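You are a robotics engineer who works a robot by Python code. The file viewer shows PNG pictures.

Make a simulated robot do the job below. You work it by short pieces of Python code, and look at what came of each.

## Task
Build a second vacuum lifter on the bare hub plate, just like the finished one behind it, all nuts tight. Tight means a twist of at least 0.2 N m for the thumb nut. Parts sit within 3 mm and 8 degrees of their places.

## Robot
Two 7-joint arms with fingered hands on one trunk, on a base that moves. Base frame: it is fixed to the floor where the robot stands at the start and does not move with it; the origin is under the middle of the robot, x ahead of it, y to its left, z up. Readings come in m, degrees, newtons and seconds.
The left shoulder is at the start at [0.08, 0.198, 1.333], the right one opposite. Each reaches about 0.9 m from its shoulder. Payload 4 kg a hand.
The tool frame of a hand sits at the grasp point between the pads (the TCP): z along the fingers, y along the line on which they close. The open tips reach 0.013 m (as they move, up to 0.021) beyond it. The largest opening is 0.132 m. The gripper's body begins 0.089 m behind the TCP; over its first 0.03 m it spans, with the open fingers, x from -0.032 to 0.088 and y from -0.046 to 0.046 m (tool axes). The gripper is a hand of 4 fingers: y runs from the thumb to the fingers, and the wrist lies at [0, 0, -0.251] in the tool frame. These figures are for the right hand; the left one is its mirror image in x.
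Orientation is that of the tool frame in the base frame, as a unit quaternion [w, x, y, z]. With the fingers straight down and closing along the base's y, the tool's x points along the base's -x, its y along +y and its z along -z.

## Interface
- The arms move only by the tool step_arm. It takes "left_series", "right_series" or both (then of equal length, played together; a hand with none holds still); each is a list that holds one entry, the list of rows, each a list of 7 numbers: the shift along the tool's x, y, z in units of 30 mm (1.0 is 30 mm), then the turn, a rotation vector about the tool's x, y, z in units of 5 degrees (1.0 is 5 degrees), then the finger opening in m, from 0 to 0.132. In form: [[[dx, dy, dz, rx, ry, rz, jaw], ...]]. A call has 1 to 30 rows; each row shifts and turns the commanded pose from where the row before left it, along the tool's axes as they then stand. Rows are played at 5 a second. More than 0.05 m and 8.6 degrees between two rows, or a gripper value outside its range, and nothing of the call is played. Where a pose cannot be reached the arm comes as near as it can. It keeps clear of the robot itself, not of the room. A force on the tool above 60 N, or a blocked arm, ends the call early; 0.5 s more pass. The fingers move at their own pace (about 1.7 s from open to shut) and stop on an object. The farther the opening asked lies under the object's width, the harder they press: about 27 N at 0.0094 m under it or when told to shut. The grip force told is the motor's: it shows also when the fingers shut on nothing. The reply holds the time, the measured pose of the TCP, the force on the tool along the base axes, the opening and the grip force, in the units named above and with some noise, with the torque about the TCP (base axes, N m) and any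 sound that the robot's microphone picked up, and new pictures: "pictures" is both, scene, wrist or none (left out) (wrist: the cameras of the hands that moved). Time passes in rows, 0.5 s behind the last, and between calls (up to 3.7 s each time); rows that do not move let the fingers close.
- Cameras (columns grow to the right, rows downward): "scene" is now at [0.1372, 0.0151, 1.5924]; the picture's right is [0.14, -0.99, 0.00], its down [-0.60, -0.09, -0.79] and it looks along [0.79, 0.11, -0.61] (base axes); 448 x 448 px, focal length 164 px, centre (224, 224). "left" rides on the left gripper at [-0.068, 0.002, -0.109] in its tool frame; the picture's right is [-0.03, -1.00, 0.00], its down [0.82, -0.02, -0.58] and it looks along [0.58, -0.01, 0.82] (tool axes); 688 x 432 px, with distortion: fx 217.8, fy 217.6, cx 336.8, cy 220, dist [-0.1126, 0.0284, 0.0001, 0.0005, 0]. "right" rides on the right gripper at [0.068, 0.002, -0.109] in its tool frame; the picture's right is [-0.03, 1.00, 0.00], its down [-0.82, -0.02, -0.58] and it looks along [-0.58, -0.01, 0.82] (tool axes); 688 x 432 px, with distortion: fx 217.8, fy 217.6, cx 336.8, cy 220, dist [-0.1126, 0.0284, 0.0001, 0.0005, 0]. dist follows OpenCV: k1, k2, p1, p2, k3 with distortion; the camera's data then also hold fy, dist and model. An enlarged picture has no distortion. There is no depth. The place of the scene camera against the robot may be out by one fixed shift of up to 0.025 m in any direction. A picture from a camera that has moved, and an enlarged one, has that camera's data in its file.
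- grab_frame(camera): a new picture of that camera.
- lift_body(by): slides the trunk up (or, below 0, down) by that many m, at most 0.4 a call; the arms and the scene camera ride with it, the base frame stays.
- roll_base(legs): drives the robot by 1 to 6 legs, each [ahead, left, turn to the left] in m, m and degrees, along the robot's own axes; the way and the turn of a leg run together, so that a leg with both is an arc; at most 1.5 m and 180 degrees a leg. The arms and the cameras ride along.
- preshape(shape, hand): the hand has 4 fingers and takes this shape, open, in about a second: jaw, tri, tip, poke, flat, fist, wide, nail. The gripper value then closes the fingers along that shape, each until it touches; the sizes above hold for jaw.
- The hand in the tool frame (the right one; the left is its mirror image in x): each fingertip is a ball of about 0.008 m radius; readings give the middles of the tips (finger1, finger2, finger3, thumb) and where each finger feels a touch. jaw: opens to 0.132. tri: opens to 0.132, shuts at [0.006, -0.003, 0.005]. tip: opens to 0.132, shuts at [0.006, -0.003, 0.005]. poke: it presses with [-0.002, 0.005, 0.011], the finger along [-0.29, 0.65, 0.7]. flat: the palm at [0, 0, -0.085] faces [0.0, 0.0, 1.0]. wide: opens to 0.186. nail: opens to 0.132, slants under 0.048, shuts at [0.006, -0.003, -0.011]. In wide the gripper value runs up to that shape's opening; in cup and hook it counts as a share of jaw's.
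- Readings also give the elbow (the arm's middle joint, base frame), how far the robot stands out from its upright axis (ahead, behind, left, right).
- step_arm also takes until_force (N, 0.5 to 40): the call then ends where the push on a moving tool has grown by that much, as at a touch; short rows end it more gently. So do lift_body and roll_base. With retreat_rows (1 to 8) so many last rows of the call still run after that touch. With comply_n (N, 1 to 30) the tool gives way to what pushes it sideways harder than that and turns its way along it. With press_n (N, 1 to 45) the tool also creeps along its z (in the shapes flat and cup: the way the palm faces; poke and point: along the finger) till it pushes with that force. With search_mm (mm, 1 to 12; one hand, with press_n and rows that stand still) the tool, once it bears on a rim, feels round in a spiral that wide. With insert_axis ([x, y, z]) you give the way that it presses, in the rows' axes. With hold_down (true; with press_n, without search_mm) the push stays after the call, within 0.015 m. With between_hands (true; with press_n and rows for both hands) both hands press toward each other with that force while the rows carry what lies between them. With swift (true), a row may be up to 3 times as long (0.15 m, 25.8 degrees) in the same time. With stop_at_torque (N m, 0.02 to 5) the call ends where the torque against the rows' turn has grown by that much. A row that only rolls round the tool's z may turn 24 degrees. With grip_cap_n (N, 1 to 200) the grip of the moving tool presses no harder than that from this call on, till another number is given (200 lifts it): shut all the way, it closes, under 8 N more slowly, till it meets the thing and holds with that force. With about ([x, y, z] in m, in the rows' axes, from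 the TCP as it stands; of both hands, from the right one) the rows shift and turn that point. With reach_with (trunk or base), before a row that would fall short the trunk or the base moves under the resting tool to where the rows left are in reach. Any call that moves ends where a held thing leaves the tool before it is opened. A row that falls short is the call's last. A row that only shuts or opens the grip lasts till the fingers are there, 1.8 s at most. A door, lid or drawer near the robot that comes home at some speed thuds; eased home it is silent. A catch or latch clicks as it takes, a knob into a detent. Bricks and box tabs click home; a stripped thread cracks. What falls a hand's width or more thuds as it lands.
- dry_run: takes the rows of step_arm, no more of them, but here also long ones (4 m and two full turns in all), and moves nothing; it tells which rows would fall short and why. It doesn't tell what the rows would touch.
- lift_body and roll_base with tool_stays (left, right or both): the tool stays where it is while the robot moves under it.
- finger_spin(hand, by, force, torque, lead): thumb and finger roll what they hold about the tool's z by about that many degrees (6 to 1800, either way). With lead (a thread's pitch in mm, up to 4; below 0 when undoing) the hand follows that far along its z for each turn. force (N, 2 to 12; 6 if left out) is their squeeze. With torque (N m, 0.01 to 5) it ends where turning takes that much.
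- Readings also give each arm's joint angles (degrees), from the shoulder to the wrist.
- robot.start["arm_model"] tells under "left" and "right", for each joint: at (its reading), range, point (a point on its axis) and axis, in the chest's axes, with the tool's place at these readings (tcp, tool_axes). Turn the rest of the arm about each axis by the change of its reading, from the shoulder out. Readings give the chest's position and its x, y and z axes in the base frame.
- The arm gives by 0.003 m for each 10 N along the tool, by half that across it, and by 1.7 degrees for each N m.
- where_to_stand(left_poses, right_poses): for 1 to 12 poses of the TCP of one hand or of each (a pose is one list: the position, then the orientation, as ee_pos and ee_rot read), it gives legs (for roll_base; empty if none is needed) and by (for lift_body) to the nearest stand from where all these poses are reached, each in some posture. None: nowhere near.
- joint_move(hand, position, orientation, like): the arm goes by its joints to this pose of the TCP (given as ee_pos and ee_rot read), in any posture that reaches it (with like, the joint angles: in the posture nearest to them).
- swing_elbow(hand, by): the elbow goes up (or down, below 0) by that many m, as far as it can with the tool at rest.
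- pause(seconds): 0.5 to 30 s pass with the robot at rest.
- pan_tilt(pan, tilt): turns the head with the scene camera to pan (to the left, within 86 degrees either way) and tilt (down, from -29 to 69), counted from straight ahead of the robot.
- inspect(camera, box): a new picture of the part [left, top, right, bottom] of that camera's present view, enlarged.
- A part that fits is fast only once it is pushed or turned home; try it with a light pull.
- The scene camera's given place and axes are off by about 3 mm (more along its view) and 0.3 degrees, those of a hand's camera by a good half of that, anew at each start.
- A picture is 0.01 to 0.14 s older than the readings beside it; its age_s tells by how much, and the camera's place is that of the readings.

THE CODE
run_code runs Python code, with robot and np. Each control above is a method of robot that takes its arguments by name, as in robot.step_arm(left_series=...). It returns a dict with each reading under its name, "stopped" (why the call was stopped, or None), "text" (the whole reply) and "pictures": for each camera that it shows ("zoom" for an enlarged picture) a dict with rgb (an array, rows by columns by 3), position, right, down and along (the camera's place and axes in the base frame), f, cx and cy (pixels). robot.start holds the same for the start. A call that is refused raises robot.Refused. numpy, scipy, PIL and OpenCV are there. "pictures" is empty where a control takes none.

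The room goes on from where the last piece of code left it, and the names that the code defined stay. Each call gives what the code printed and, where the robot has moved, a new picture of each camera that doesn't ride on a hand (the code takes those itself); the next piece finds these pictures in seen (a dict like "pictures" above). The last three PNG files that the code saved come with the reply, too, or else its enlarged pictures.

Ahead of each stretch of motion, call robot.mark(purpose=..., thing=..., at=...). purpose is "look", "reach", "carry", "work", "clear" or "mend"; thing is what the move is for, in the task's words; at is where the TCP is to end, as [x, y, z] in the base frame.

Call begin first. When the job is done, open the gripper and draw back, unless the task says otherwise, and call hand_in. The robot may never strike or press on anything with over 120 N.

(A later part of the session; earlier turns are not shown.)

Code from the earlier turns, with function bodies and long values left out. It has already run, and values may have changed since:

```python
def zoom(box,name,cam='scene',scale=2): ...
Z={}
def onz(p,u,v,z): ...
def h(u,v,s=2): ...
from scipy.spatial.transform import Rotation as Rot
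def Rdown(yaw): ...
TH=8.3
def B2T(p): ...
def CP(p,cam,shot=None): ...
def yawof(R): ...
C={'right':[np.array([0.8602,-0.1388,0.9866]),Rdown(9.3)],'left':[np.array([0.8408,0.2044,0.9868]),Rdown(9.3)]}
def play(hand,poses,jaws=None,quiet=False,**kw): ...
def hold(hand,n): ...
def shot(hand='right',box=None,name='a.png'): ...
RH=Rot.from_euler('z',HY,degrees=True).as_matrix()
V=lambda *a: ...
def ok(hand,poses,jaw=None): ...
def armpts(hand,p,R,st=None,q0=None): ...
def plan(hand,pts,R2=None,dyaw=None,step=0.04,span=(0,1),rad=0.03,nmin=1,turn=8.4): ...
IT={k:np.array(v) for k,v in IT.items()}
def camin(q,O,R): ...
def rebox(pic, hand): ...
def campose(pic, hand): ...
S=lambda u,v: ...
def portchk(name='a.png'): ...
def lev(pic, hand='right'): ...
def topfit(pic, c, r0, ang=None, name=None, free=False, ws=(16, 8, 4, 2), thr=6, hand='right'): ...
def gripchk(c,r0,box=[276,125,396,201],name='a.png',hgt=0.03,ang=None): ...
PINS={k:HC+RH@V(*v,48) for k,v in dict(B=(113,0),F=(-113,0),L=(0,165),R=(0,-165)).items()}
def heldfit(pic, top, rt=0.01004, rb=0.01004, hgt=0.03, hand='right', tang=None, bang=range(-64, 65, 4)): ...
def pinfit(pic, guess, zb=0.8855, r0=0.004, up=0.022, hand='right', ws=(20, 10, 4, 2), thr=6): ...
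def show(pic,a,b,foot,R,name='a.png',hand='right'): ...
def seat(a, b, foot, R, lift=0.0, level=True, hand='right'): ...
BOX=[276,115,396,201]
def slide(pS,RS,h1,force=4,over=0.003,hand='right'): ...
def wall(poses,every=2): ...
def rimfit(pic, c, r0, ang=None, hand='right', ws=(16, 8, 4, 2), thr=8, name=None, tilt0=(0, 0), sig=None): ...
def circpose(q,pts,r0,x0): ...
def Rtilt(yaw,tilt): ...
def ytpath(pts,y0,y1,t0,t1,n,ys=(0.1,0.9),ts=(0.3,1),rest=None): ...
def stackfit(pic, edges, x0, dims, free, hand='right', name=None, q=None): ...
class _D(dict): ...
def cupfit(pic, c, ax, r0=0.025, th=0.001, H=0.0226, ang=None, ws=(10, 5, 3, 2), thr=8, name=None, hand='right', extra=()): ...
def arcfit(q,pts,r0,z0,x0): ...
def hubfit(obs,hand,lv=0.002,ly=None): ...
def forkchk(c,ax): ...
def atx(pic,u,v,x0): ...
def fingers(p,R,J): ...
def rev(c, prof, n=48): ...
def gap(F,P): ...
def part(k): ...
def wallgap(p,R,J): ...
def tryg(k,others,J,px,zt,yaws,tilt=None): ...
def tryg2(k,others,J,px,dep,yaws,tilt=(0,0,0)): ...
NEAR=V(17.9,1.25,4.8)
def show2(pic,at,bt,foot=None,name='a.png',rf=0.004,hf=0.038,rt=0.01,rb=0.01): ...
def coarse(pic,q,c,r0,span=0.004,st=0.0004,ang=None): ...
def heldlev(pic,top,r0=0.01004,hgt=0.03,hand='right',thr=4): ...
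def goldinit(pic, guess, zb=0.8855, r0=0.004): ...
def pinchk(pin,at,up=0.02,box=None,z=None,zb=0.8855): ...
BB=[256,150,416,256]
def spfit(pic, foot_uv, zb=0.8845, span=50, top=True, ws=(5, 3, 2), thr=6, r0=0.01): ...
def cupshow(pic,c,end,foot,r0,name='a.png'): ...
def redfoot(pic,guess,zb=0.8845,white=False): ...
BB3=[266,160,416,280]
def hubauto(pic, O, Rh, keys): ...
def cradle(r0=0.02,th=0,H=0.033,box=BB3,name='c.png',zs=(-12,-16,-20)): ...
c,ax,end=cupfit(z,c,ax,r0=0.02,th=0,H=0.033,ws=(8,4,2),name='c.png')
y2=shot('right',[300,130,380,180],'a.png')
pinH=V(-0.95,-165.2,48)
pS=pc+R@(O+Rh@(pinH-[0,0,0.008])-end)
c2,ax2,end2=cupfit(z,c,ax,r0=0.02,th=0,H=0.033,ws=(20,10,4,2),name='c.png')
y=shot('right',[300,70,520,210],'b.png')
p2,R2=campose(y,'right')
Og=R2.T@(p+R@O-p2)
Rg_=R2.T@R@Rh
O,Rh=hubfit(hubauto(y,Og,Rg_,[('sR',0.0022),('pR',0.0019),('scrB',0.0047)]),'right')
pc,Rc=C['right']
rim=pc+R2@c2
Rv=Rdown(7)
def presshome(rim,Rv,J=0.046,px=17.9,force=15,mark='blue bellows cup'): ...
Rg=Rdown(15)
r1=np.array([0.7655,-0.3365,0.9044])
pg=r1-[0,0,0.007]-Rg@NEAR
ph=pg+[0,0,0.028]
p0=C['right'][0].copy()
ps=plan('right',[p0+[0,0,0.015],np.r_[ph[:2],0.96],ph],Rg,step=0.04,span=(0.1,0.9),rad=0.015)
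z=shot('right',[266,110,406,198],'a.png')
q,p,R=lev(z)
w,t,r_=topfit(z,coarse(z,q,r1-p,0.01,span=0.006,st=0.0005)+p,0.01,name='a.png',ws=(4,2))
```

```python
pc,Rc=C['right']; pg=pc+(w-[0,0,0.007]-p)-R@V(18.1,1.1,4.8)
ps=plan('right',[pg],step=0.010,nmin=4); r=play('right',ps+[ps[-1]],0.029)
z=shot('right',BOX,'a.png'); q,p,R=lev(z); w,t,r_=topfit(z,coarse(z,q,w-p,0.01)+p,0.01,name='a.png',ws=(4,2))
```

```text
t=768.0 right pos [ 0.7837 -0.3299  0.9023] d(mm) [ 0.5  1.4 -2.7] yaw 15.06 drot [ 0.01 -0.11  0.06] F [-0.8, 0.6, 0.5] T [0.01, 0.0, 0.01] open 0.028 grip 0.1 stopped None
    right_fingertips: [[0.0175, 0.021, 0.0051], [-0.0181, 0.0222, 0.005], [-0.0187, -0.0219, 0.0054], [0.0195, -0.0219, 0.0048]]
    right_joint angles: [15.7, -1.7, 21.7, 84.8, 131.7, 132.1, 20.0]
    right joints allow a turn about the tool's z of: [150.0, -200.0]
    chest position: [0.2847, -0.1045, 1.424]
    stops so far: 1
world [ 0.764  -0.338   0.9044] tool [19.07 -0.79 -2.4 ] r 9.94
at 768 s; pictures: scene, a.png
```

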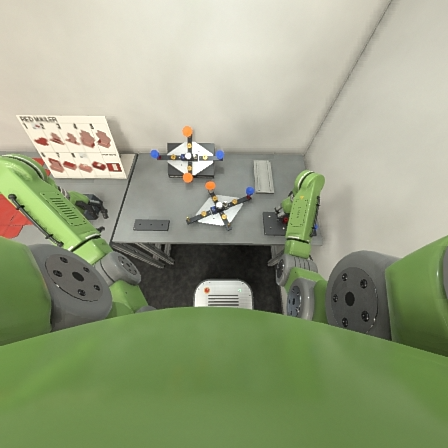

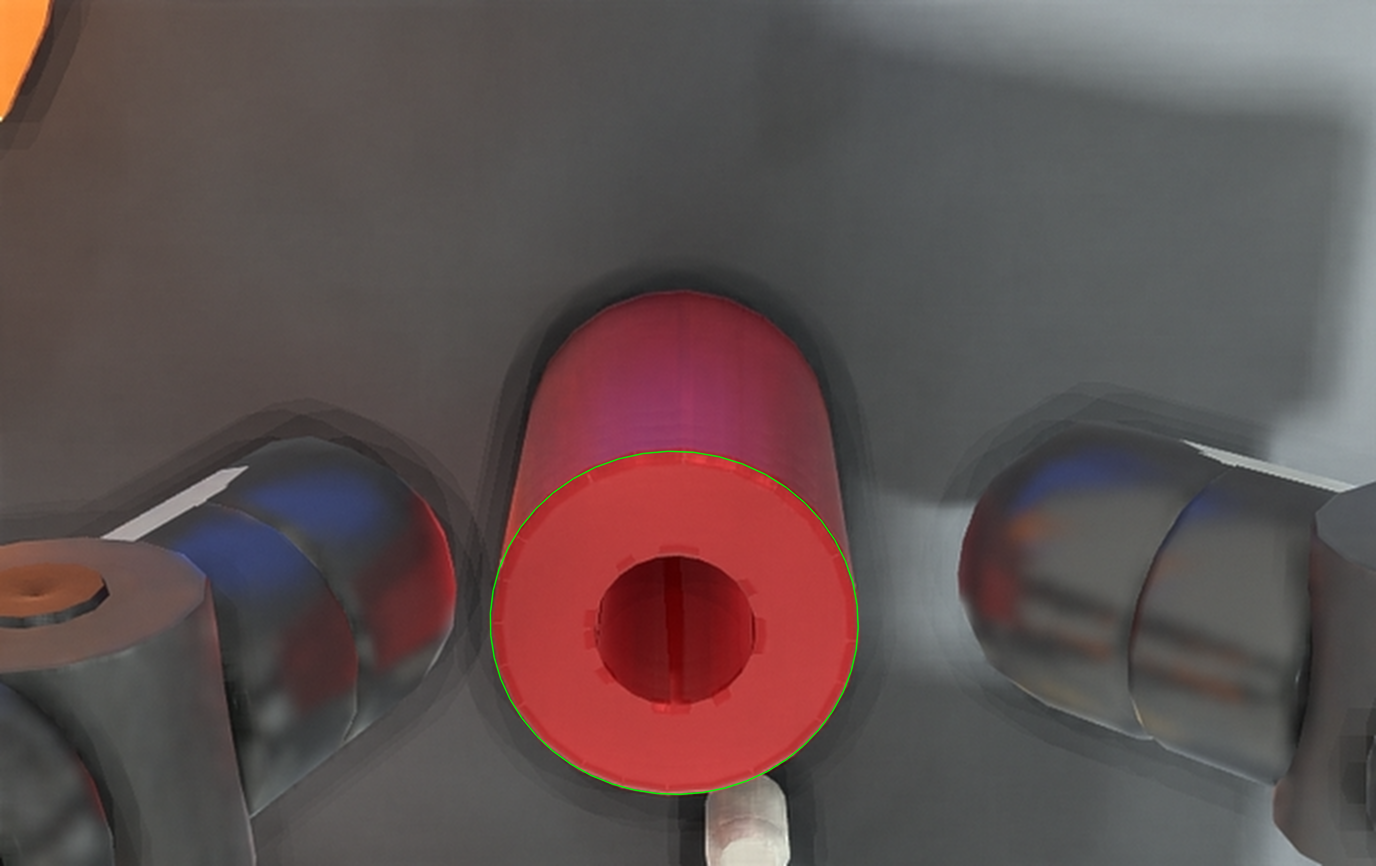

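```python
pc,Rc=C['right']; pg=pc+Rc@V(0.4,-1.5,0)
r=play('right',[(pg,Rc)]*6,[0.029,0.024,0,0,0,0],grip_cap_n=10)
z=shot('right',BOX,'a.png'); at,bt=heldlev(z,V(18,1,-3.8)); show2(z,at,bt)
```

```text
t=770.2 right pos [ 0.7835 -0.332   0.9027] d(mm) [ 0.3  0.9 -2.3] yaw 15.06 drot [ 0.01 -0.11  0.06] F [0.2, 0.4, -0.3] T [0.0, -0.01, -0.01] open 0.0093 grip 9.5 stopped None
    right_mean force: [-0.33, -0.21, 0.15]
    right_fingertips: [[0.0182, 0.0148, 0.0031], [-0.0174, 0.0047, 0.0052], [-0.018, -0.0062, 0.0055], [0.0191, -0.0163, 0.0045]]
    right_touch: [[0.0166, 0.0088, 0.0041], -, -, [0.0197, -0.0108, 0.0047]]
    right_joint angles: [16.0, -1.9, 21.8, 84.9, 131.6, 132.3, 19.7]
    right joints allow a turn about the tool's z of: [150.0, -200.0]
    chest position: [0.2847, -0.1045, 1.424]
    stops so far: 1
top [18.19  0.98 -1.13] bottom [18.01  1.35 28.87] lean deg (base x,y) [0.11 0.83]
at 770 s; pictures: scene, a.png
```

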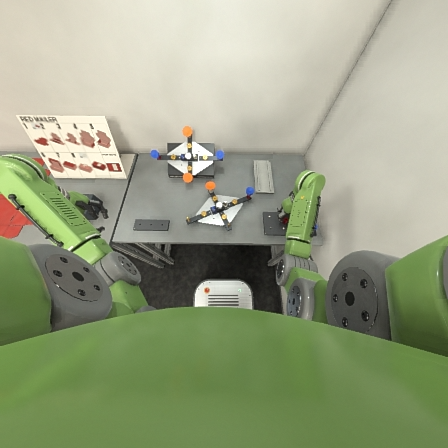

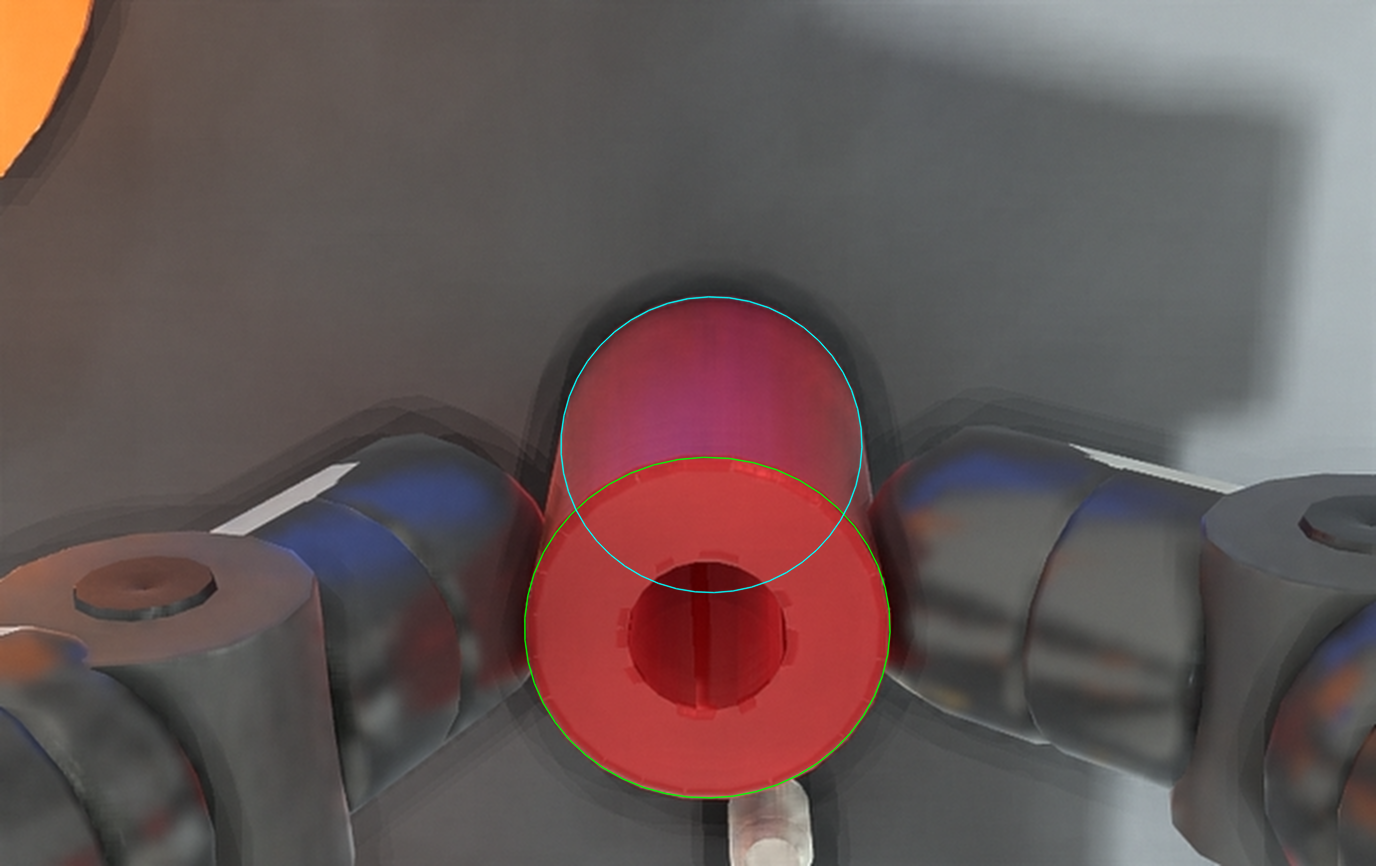

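```python
HC=np.array([0.7845,-0.0083,0.8748]); PINS['L']=HC+RH@V(0,165,48); PINS['F']=HC+RH@V(-113,0,48)
p0,R0=C['right']; p0=p0.copy(); Rp=Rdown(15)
pS=PINS['L']-[0,0,0.038]-Rp@bt; ph=pS+[0,0,0.038+0.016]
robot.mark(purpose='carry',thing='second red spacer onto the pin of the left long arm',at=[float(x) for x in pS])
ps=plan('right',[p0+[0,0,0.045],np.r_[p0[:2]+(ph-p0)[:2]*0.25,0.978],np.r_[p0[:2]+(ph-p0)[:2]*0.85,0.978],ph],Rp,step=0.045,rad=0.015)
print(len(ps),ok('right',ps))
r=play('right',ps+[ps[-1]])
Z['R3']=shot('right',None,'b.png')
z,at,bt,foot,p,R=pinchk(PINS['L'],at,box=[271,105,401,200],zb=0.8848,up=0.018)
```

```text
14 True
t=774.2 right pos [0.712  0.1339 0.9641] d(mm) [ 0.5  1.  -3.6] yaw 15.06 drot [-0.2  -0.26  0.06] F [0.0, 0.3, -0.1] T [-0.02, -0.01, 0.03] open 0.0094 grip 9.8 stopped None
    right_fingertips: [[0.0178, 0.0148, 0.0049], [-0.0174, 0.0047, 0.0052], [-0.018, -0.0062, 0.0055], [0.0188, -0.0141, 0.0033]]
    right_touch: [[0.0182, 0.0102, 0.0048], -, -, [0.0189, -0.0088, 0.0041]]
    right_joint angles: [-43.9, 31.4, 7.2, 65.7, 131.9, 131.2, 80.2]
    right joints allow a turn about the tool's z of: [90.0, -260.0]
    chest position: [0.2854, -0.1043, 1.4276]
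    stops so far: 1
top [17.85  1.62 -1.31] bottom [18.06  1.07 28.69] lean deg (base x,y) [ 0.22 -1.23]
pin foot world [0.6928 0.129  0.8848] tool [20.53  0.38 80.55] median px 0.13 51
bottom to pin top (mm) [ -1.92  -1.4  -13.87]
at 774 s; pictures: scene, b.png, a.png
```

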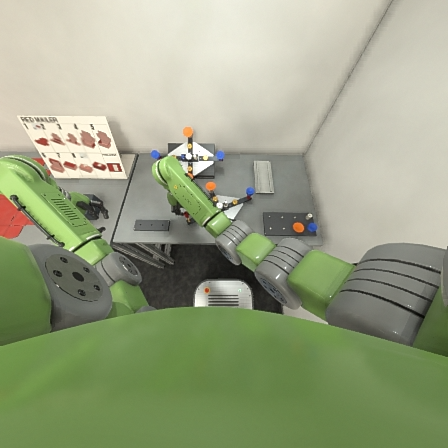

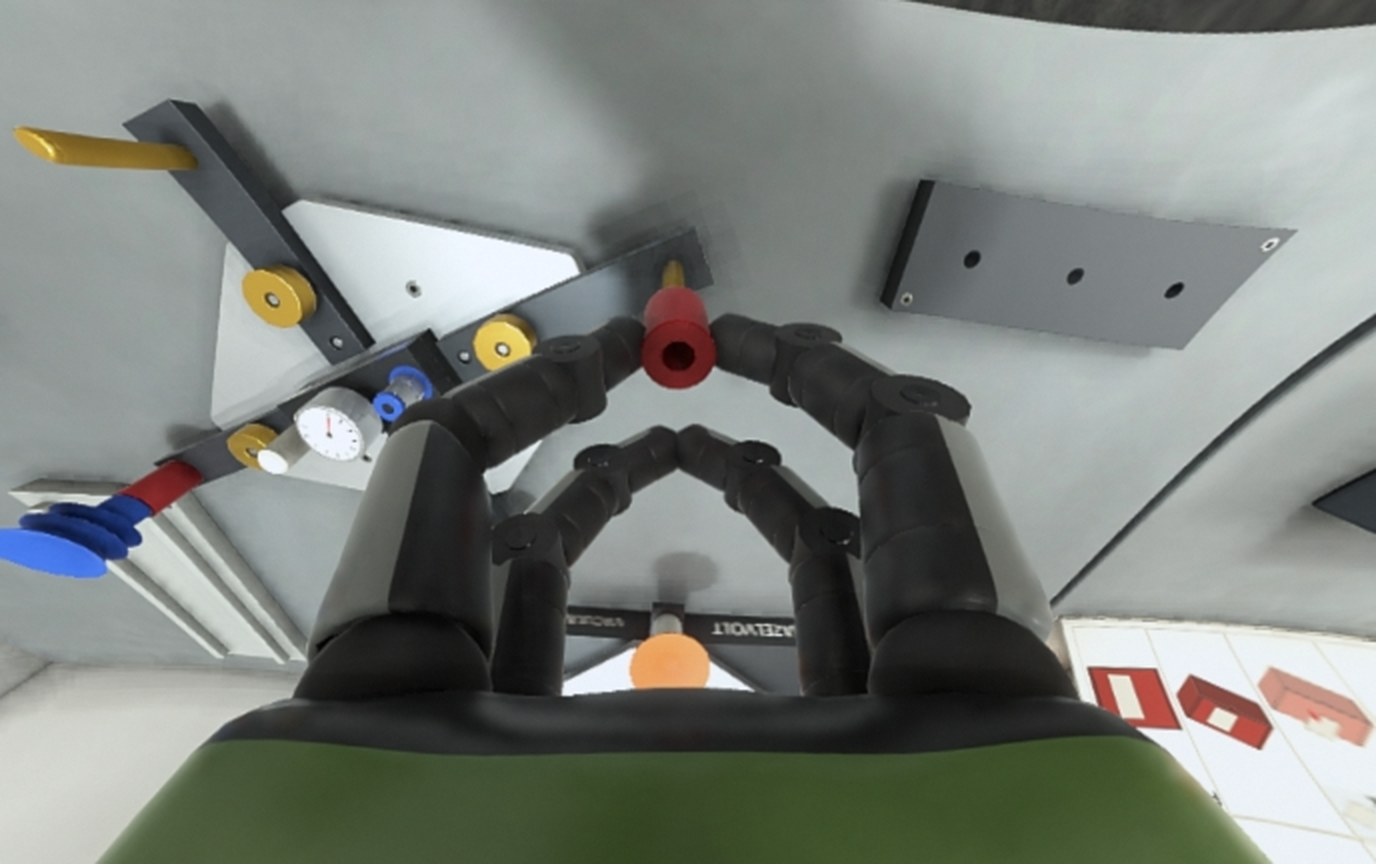

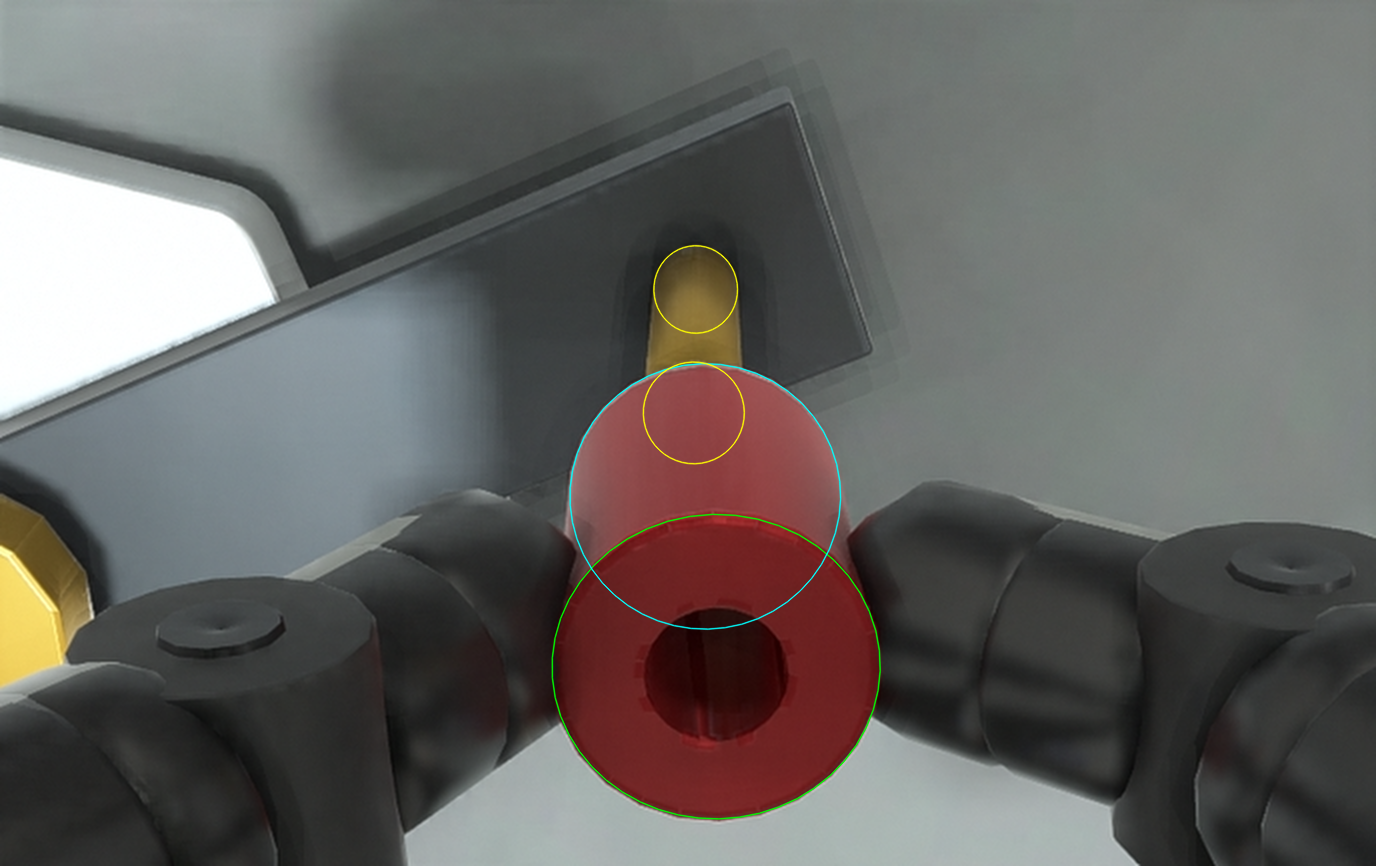

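```python
pS,RS=seat(at,bt,foot,R)
ps=plan('right',[pS+[0,0,0.0415]],RS,step=0.006,nmin=3); r=play('right',ps+[ps[-1]])
z,at,bt,foot,p,R=pinchk(foot+p,at,box=BOX,zb=0.8848,up=0.005)
```

```text
t=775.3 right pos [0.7081 0.1323 0.9548] d(mm) [-1.6  1.4 -2.5] yaw 15.06 drot [-0.42 -0.23  0.07] F [-0.7, -0.1, -0.2] T [0.01, 0.0, 0.01] open 0.0094 grip 10.2 stopped None
    right_fingertips: [[0.0178, 0.0148, 0.0049], [-0.0174, 0.0047, 0.0052], [-0.018, -0.0062, 0.0055], [0.0188, -0.0141, 0.0033]]
    right_touch: [[0.0183, 0.0096, 0.0048], -, -, [0.0193, -0.009, 0.0043]]
    right_joint angles: [-43.6, 30.1, 6.6, 66.8, 134.3, 128.9, 81.6]
    right joints allow a turn about the tool's z of: [90.0, -260.0]
    chest position: [0.2852, -0.1046, 1.4276]
    stops so far: 1
top [17.92  1.64 -1.45] bottom [18.08  1.02 28.55] lean deg (base x,y) [ 0.13 -0.4 ]
pin foot world [0.6924 0.1281 0.8848] tool [17.24  1.23 69.79] median px 0.09 51
bottom to pin top (mm) [ 0.84  1.02 -3.23]
at 775 s; pictures: scene, a.png
```

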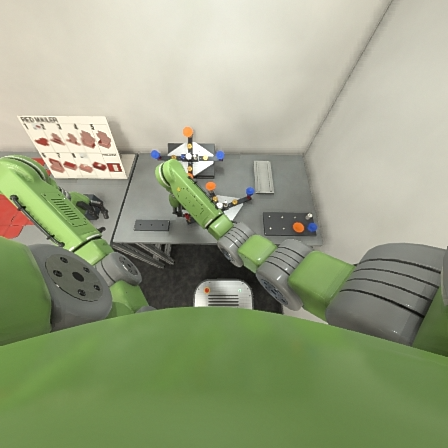

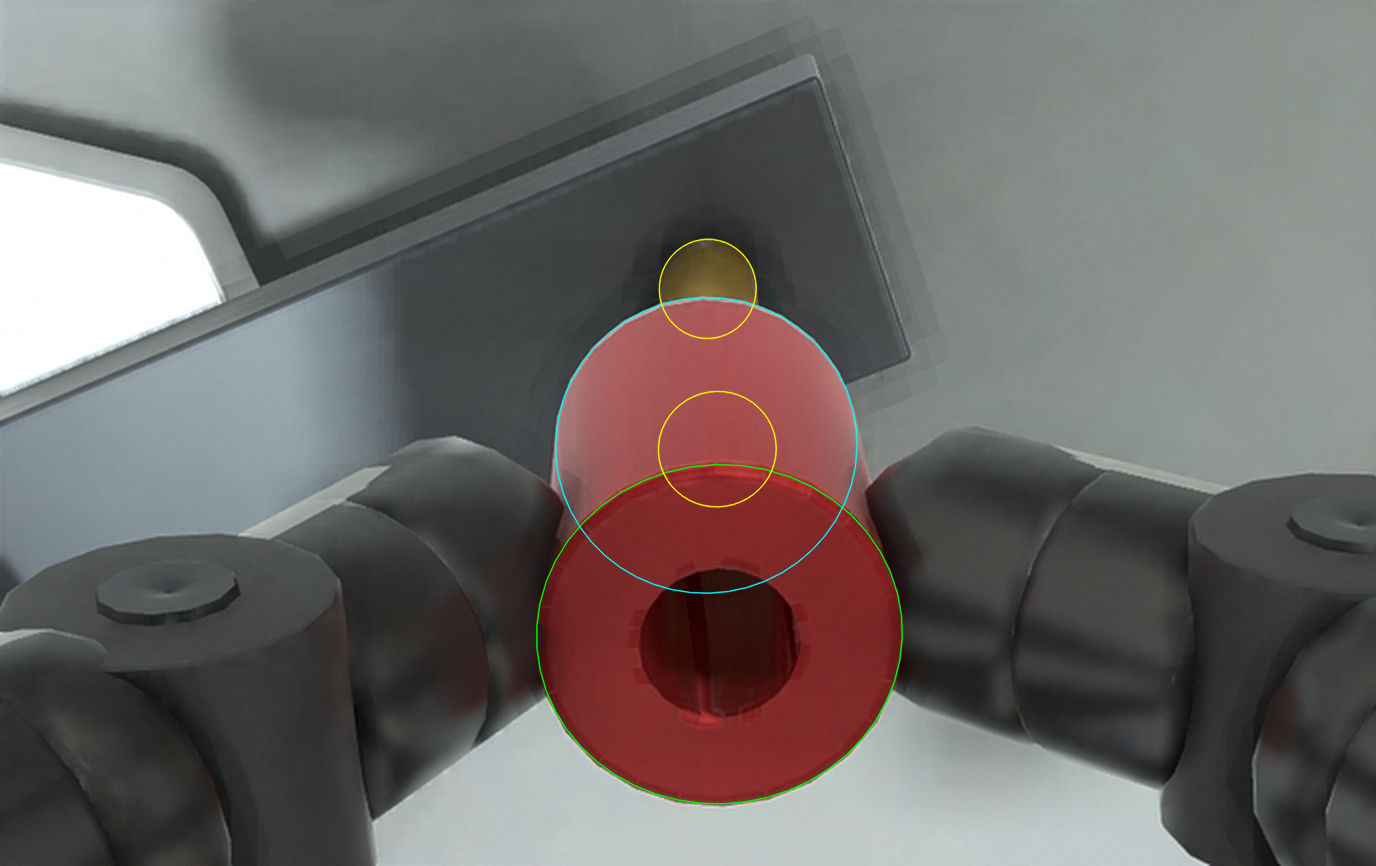

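```python
pc,Rc=C['right']; d=foot-R@bt; d[:2]*=0.65; pS=pc+d; PINS['L']=np.r_[(foot+p)[:2],0.9228]
r=slide(pS,Rc,0.040); z=shot('right',BOX,'a.png')
```

```text
t=778.9 right pos [0.7088 0.1327 0.9111] d(mm) [-1.5  1.2 -1. ] yaw 15.06 drot [-0.31 -0.22  0.07] F [-0.5, 0.8, 1.0] T [0.01, 0.06, -0.03] open 0.0095 grip 10.2 stopped stopped in row 15 (right hand): the force on the tool changed by as much as was asked; the commanded pose now lies on the row's line, as far along as the tool got
    right_fingertips: [[0.0178, 0.0148, 0.0049], [-0.0174, 0.0047, 0.0052], [-0.018, -0.0062, 0.0055], [0.0188, -0.0141, 0.0033]]
    right_touch: [[0.018, 0.0092, 0.0056], -, -, [0.0199, -0.0091, 0.0033]]
    right_joint angles: [-43.5, 32.2, 1.9, 62.2, 141.2, 117.4, 88.4]
    right joints allow a turn about the tool's z of: [80.0, -260.0]
    chest position: [0.2852, -0.1046, 1.4276]
    stops so far: 1
    stopped in row 15 (right hand): the force on the tool changed by as much as was asked; the commanded pose now lies on the row's line, as far along as the tool got
went down 43.7 of 41.2
at 779 s; pictures: scene, a.png
```

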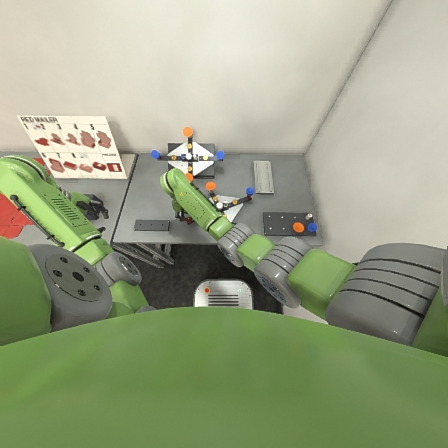

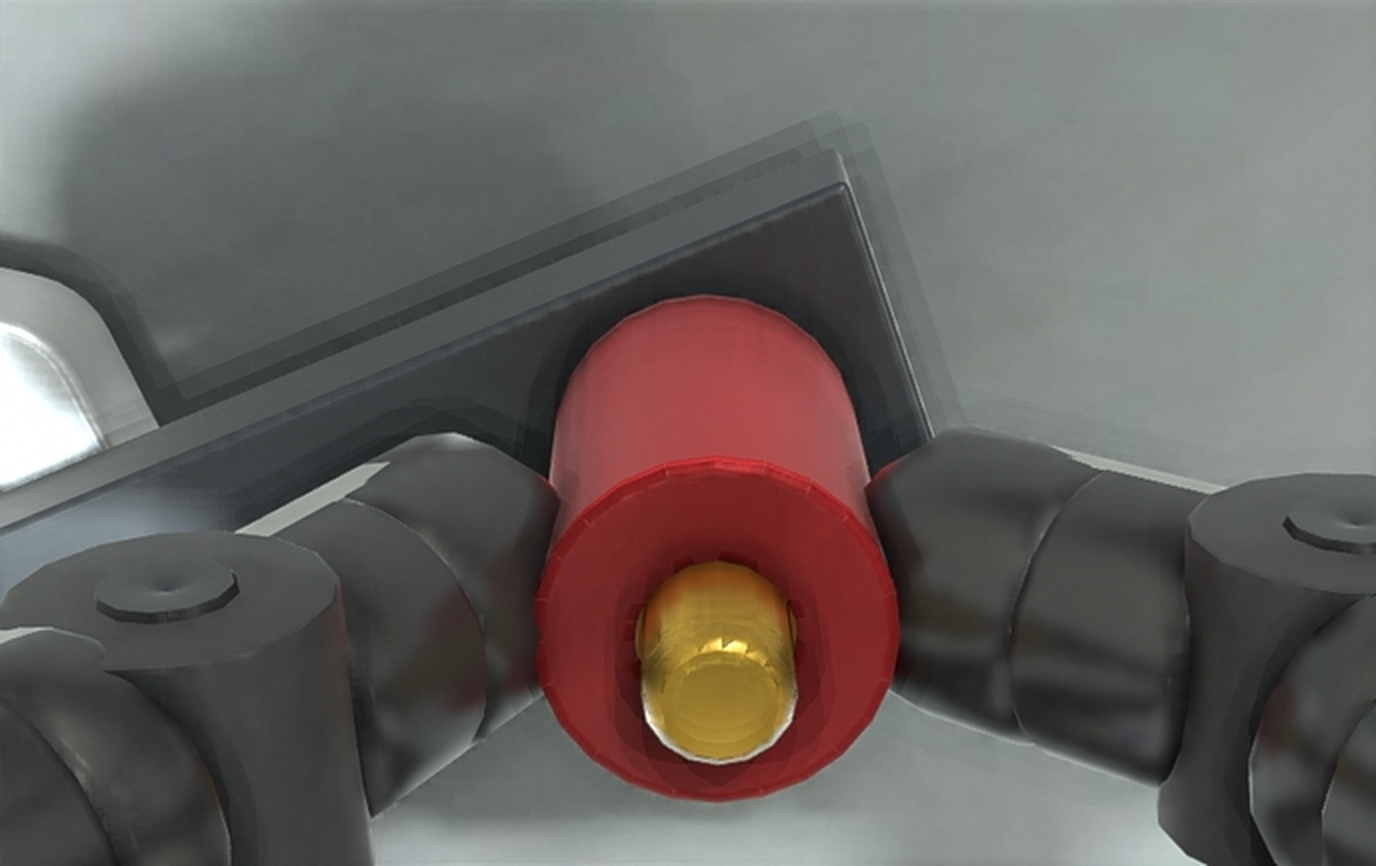

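```python
q1=CP(Z['R1'],'right')
for uv,zz in [((500,22),0.8625),((900,40),0.8625),((985,47),0.8625),((1000,256),0.1),((1000,256),0.0),((1300,275),0.1),((1300,275),0.0)]:
    print(uv,zz,B2T(onz(q1,*h(*uv),zz)).round(4))
print(TH,B2T(IT['b2'][:3]),B2T(IT['w2'][:3]),B2T(IT['o2'][:3]))
for tl in (-6,-9,-12):
    R_=Rdown(-81)@Rot.from_euler('y',tl,degrees=True).as_matrix(); p_=IT['b2'][:3]-[0,0,0.006]-R_@V(0,0,5)
    q_,e,P=armpts('right',p_,R_,q0=[30,0,15,90,125,140,100]); print(tl,'wall gap',wallgap(p_,R_,0.038),'joints to wall',[round(B2T(x)[1]+0.616,3) for x in P[3:]],np.round(q_),'o2',gap(fingers(p_,R_,0.038),part('o2')),'w2',gap(fingers(p_,R_,0.038),part('w2')))
Z['S3']=zoom([140,150,230,240],'a.png')
```

```text
(500, 22) 0.8625 [ 0.7941 -0.6205  0.8625]
(900, 40) 0.8625 [ 0.637  -0.6212  0.8625]
(985, 47) 0.8625 [ 0.6023 -0.6214  0.8625]
(1000, 256) 0.1 [ 0.0231 -0.6383  0.1   ]
(1000, 256) 0.0 [-0.0495 -0.6507  0.    ]
(1300, 275) 0.1 [-0.6689 -0.6363  0.1   ]
(1300, 275) 0.0 [-0.8136 -0.6485  0.    ]
8.3 [ 0.6731 -0.5665  0.9075] [ 0.735  -0.5662  0.9044] [ 0.6732 -0.5023  0.897 ]
-6 wall gap 15.5 joints to wall [np.float64(0.235), np.float64(0.181), np.float64(0.076), np.float64(0.069)] [ 33.   0.  14.  92. 128. 129. 100.] o2 20.2 w2 12.7
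-9 wall gap 21.5 joints to wall [np.float64(0.24), np.float64(0.189), np.float64(0.09), np.float64(0.079)] [ 31.  -1.  14.  94. 127. 127. 103.] o2 20.2 w2 12.6
-12 wall gap 23.6 joints to wall [np.float64(0.245), np.float64(0.197), np.float64(0.103), np.float64(0.088)] [ 29.  -2.  13.  95. 126. 125. 105.] o2 20.3 w2 12.5
at 779 s; pictures: a.png
```

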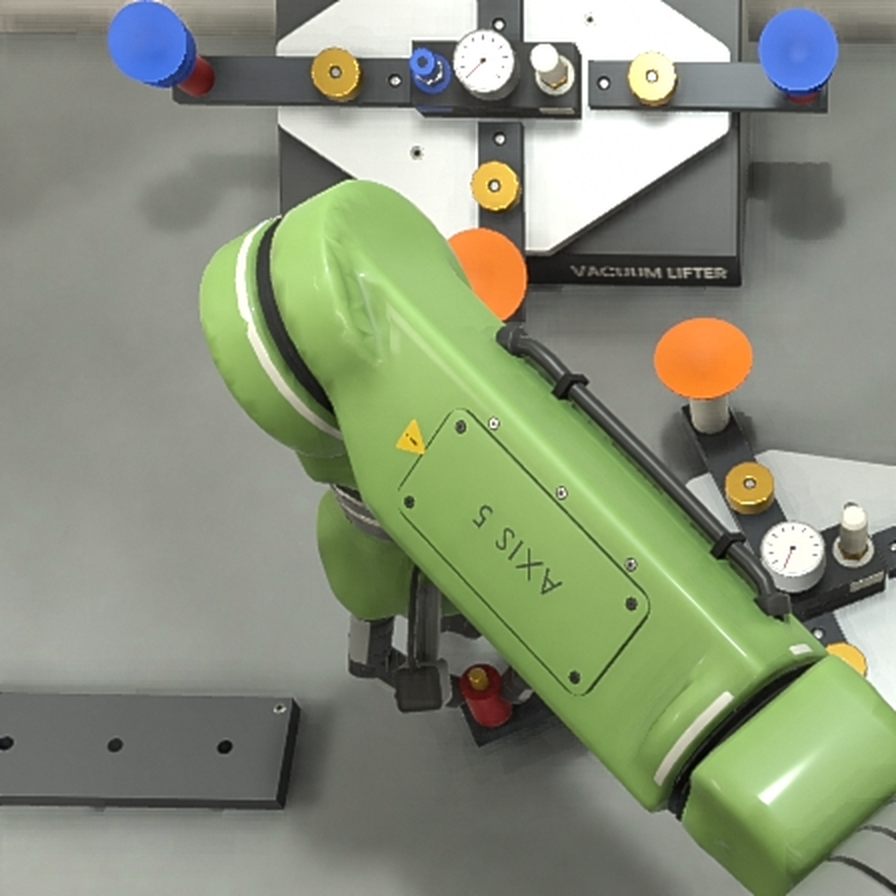

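```python
def Rlean(yw,tl): return Rdown(yw)@Rot.from_euler('y',tl,degrees=True).as_matrix()
Rg=Rlean(-81,-7); b2=np.array([0.7470,-0.4625,0.907]); pg=b2-[0,0,0.0062]-Rg@V(0,1,5); ph=pg+[0,0,0.03]; p0=C['right'][0].copy()
robot.mark(purpose='clear',thing='second red spacer',at=[float(x) for x in p0+[0,0,0.04]])
ps=plan('right',[p0+[0,0,0.055],np.r_[ph[:2]+[0,0.015],0.968],ph],Rg,dyaw=-81-yawof(C['right'][1]),step=0.047,span=(0.07,0.8),rad=0.02); print(len(ps),ok('right',ps)); wall(ps,3)
r=play('right',hold('right',2),0.036,quiet=True)
robot.mark(purpose='reach',thing='second blue bellows cup',at=[float(x) for x in pg])
r=play('right',ps+[ps[-1]],0.039)
Z['B7']=shot('right',None,'b.png'); z=shot('right',[256,125,416,231],'a.png'); q,p,R=lev(z)
c0=R.T@coarse(z,q,b2-p,0.02,span=0.008,st=0.0006); dn=R.T@[0,0,-1.]
c,ax,end=cupfit(z,c0,dn,r0=0.02,th=0,H=0.033,ws=(4,3,2),name='a.png'); print('world',p+R@c,R@ax)
```

```text
18 True
joints to wall [np.float64(0.275), np.float64(0.275), np.float64(0.274), np.float64(0.27), np.float64(0.219), np.float64(0.098), np.float64(0.073)] last [[ 0.395 -0.287  1.528]
 [ 0.395 -0.287  1.428]
 [ 0.392 -0.286  1.26 ]
 [ 0.467 -0.317  1.108]
 [ 0.563 -0.357  1.11 ]
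 [ 0.741 -0.432  1.185]
 [ 0.742 -0.44   1.116]] [ 32.  -1.  17.  95. 122. 137.  94.]
t=785.3 right pos [ 0.7484 -0.4601  0.9385] d(mm) [2.5 2.  2.7] yaw -80.96 drot [-0.21 -0.36  0.04] F [-0.6, -0.1, -0.2] T [-0.01, -0.01, 0.01] open 0.039 grip 0.0 stopped None
    right_fingertips: [[0.0184, 0.0263, 0.0056], [-0.0183, 0.0276, 0.0062], [-0.0183, -0.0269, 0.0051], [0.018, -0.0291, 0.0051]]
    right_joint angles: [31.4, 0.7, 13.4, 98.1, 120.7, 138.5, 93.9]
    right joints allow a turn about the tool's z of: [80.0, -280.0]
    chest position: [0.2853, -0.1053, 1.4277]
    stops so far: 1
rim [ 1.93  0.32 30.36] lean [ 7.37 -0.12] stem end [ 6.17  0.25 63.08] median px 0.05 179
world [ 0.7478 -0.4606  0.9084] [ 0.001   0.0027 -1.    ]
at 785 s; pictures: scene, b.png, a.png
```

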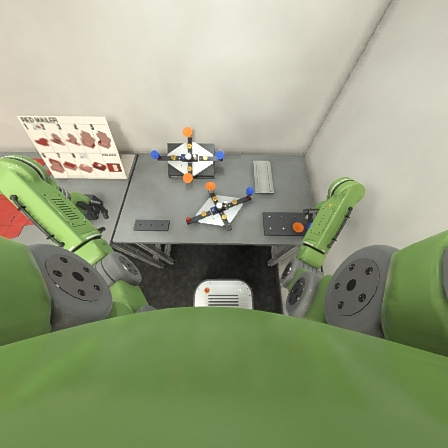

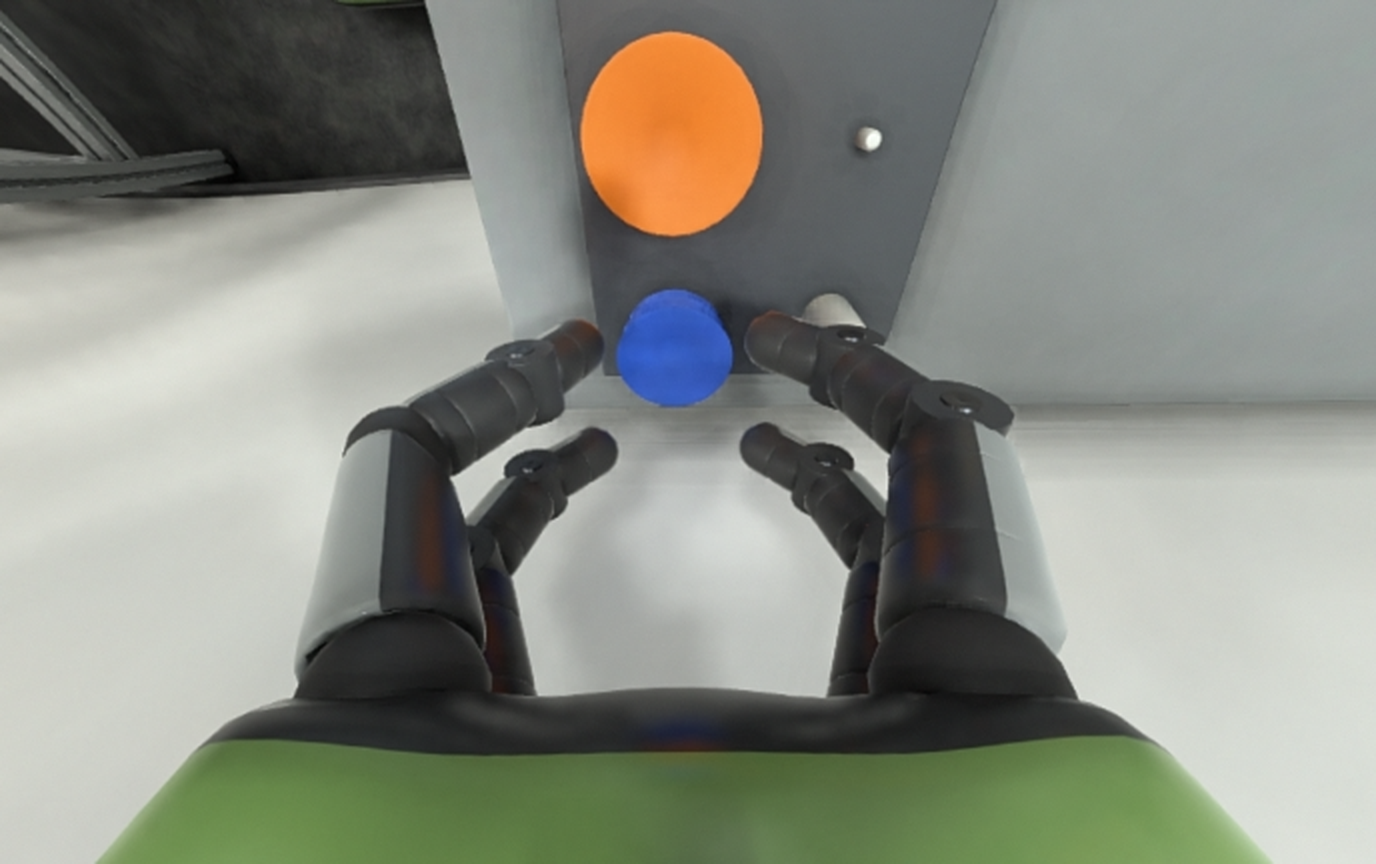

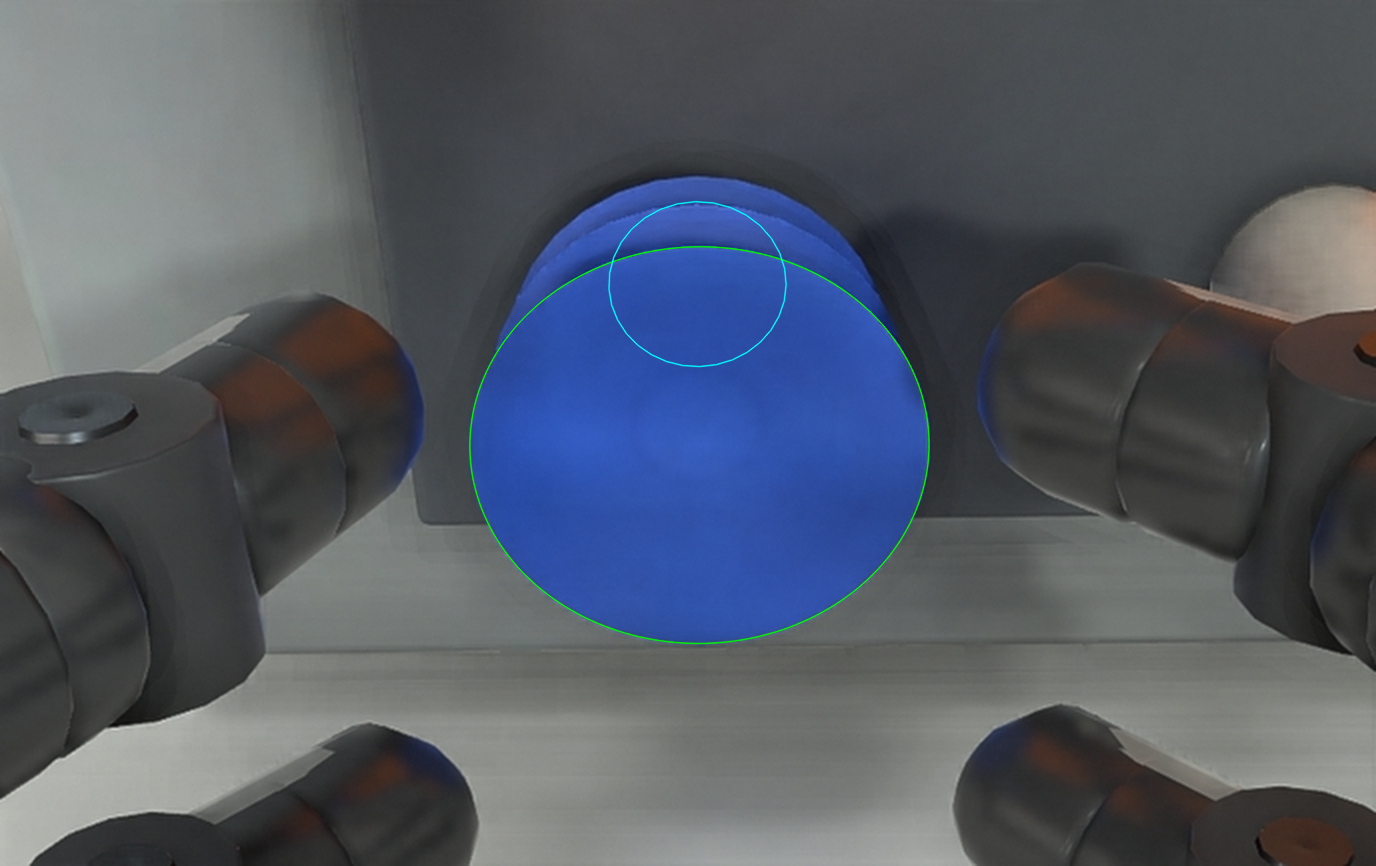

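```python
pc,Rc=C['right']; TG=V(0,0.7,5.2); pg=pc+R@(c+dn*0.0045-TG); print((pg-pc)*1000)
ps=plan('right',[np.r_[pg[:2],pc[2]-0.008],pg],step=0.009,nmin=4,rad=0.005)
r=play('right',ps+[ps[-1]],0.036)
z=shot('right',BB,'a.png'); q,p,R=lev(z); c,ax,end=cupfit(z,R.T@coarse(z,q,R@(TG-dn*0.0045),0.02),dn,r0=0.02,th=0,H=0.033,ws=(8,4,2),name='a.png'); print('off',(c+dn*0.0045-TG)*1000)
```

```text
[ -0.0922  -1.2734 -29.6998]
t=786.9 right pos [ 0.7471 -0.4603  0.9091] d(mm) [1.3 3.  3. ] yaw -80.97 drot [-0.06 -0.18  0.03] F [0.0, -0.7, -0.4] T [0.03, 0.01, 0.04] open 0.0367 grip 0.0 stopped None
    right_fingertips: [[0.0174, 0.0256, 0.0059], [-0.0179, 0.0258, 0.0056], [-0.0182, -0.0262, 0.0049], [0.0187, -0.0259, 0.0053]]
    right_joint angles: [31.7, 1.6, 9.3, 96.3, 127.0, 129.7, 100.3]
    right joints allow a turn about the tool's z of: [70.0, -280.0]
    chest position: [0.2852, -0.1053, 1.4277]
    stops so far: 1
rim [-0.58  1.74  1.75] lean [ 7.22 -0.14] stem end [ 3.57  1.66 34.49] median px 0.02 180
off [-0.0175  1.0222  1.0113]
at 787 s; pictures: scene, a.png
```

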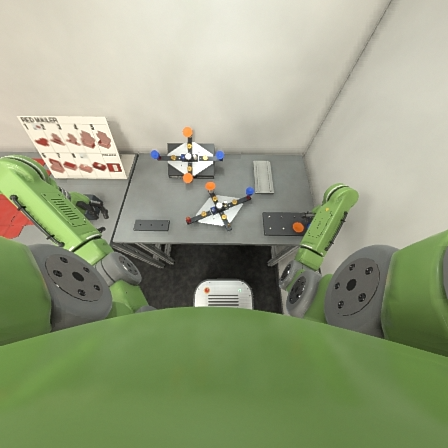

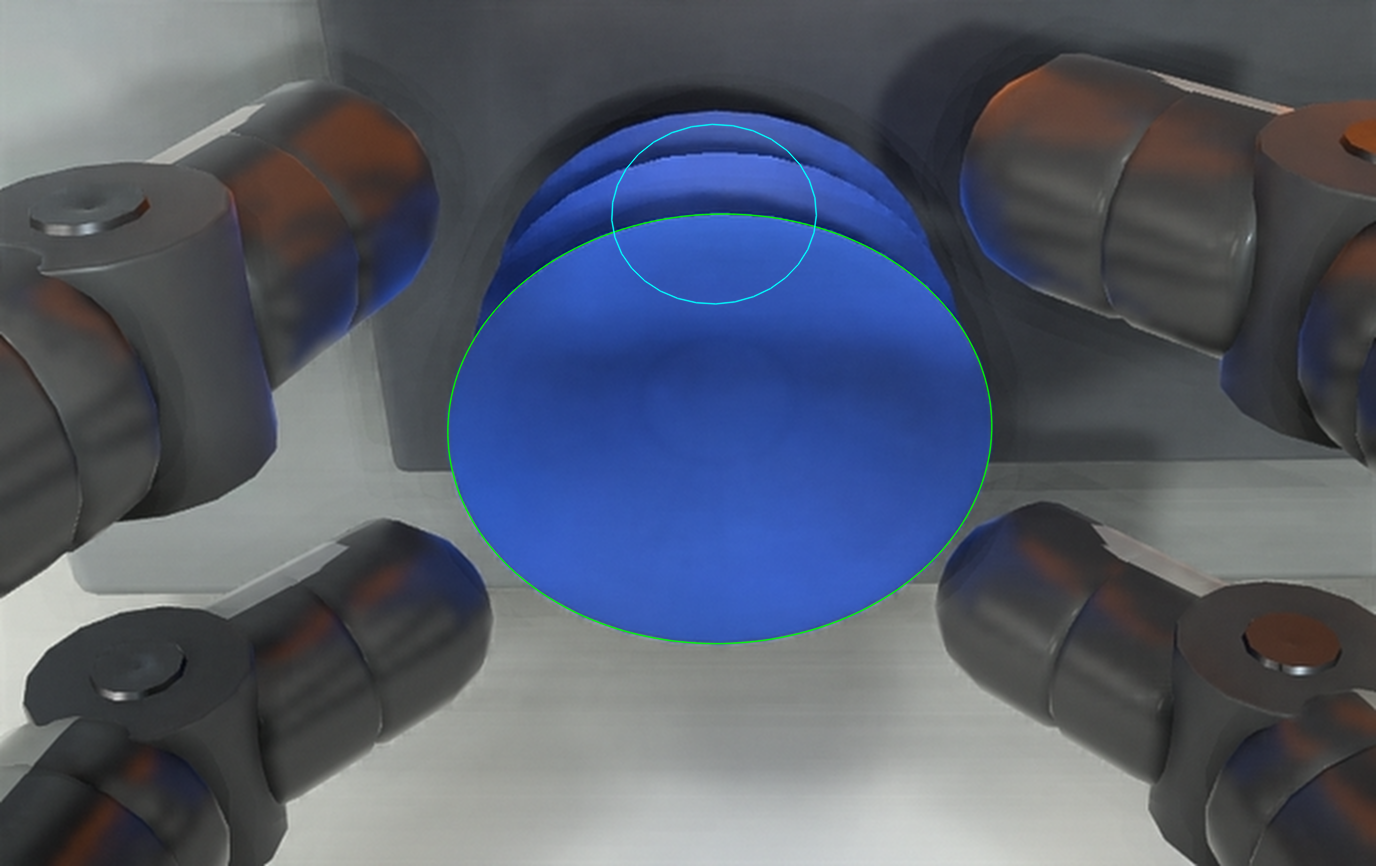

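```python
pc,Rc=C['right']; pg=pc+Rc@V(0,0.7,0.7)
r=play('right',[(pg,Rc)]*7,[0.035,0.031,0.027,0.0235,0.020,0.0165,0.0165],grip_cap_n=7)
z=shot('right',BB,'a.png'); q,p,R=lev(z); c,ax,end=cupfit(z,R.T@coarse(z,q,R@V(0,0.5,-1),0.02),dn,r0=0.02,th=0,H=0.033,ws=(10,6,3,2),name='a.png'); print(R@ax)
```

```text
t=789.4 right pos [ 0.7471 -0.462   0.9061] d(mm) [0.6 1.3 0.7] yaw -80.97 drot [-0.06 -0.18  0.03] F [-0.5, 0.4, -0.1] T [-0.01, -0.03, 0.04] open 0.0225 grip 6.4 stopped None
    right_mean force: [0.1, -0.04, -0.21]
    right_fingertips: [[0.0185, 0.0164, 0.0037], [-0.0178, 0.0136, 0.0041], [-0.0182, -0.0146, 0.0038], [0.0181, -0.0181, 0.005]]
    right_touch: [[0.0145, 0.0125, 0.003], [-0.0132, 0.0108, 0.0022], [-0.0129, -0.0106, 0.0019], [0.0143, -0.0129, 0.0038]]
    right_joint angles: [31.7, 1.9, 9.0, 96.0, 127.3, 129.1, 100.6]
    right joints allow a turn about the tool's z of: [70.0, -280.0]
    chest position: [0.2852, -0.1054, 1.4277]
    stops so far: 1
rim [ 1.56  0.41 -1.76] lean [2.27 1.21] stem end [ 2.86  1.11 31.21] median px 0.21 170
[ 0.0362 -0.0809 -0.9961]
at 789 s; pictures: scene, a.png
```

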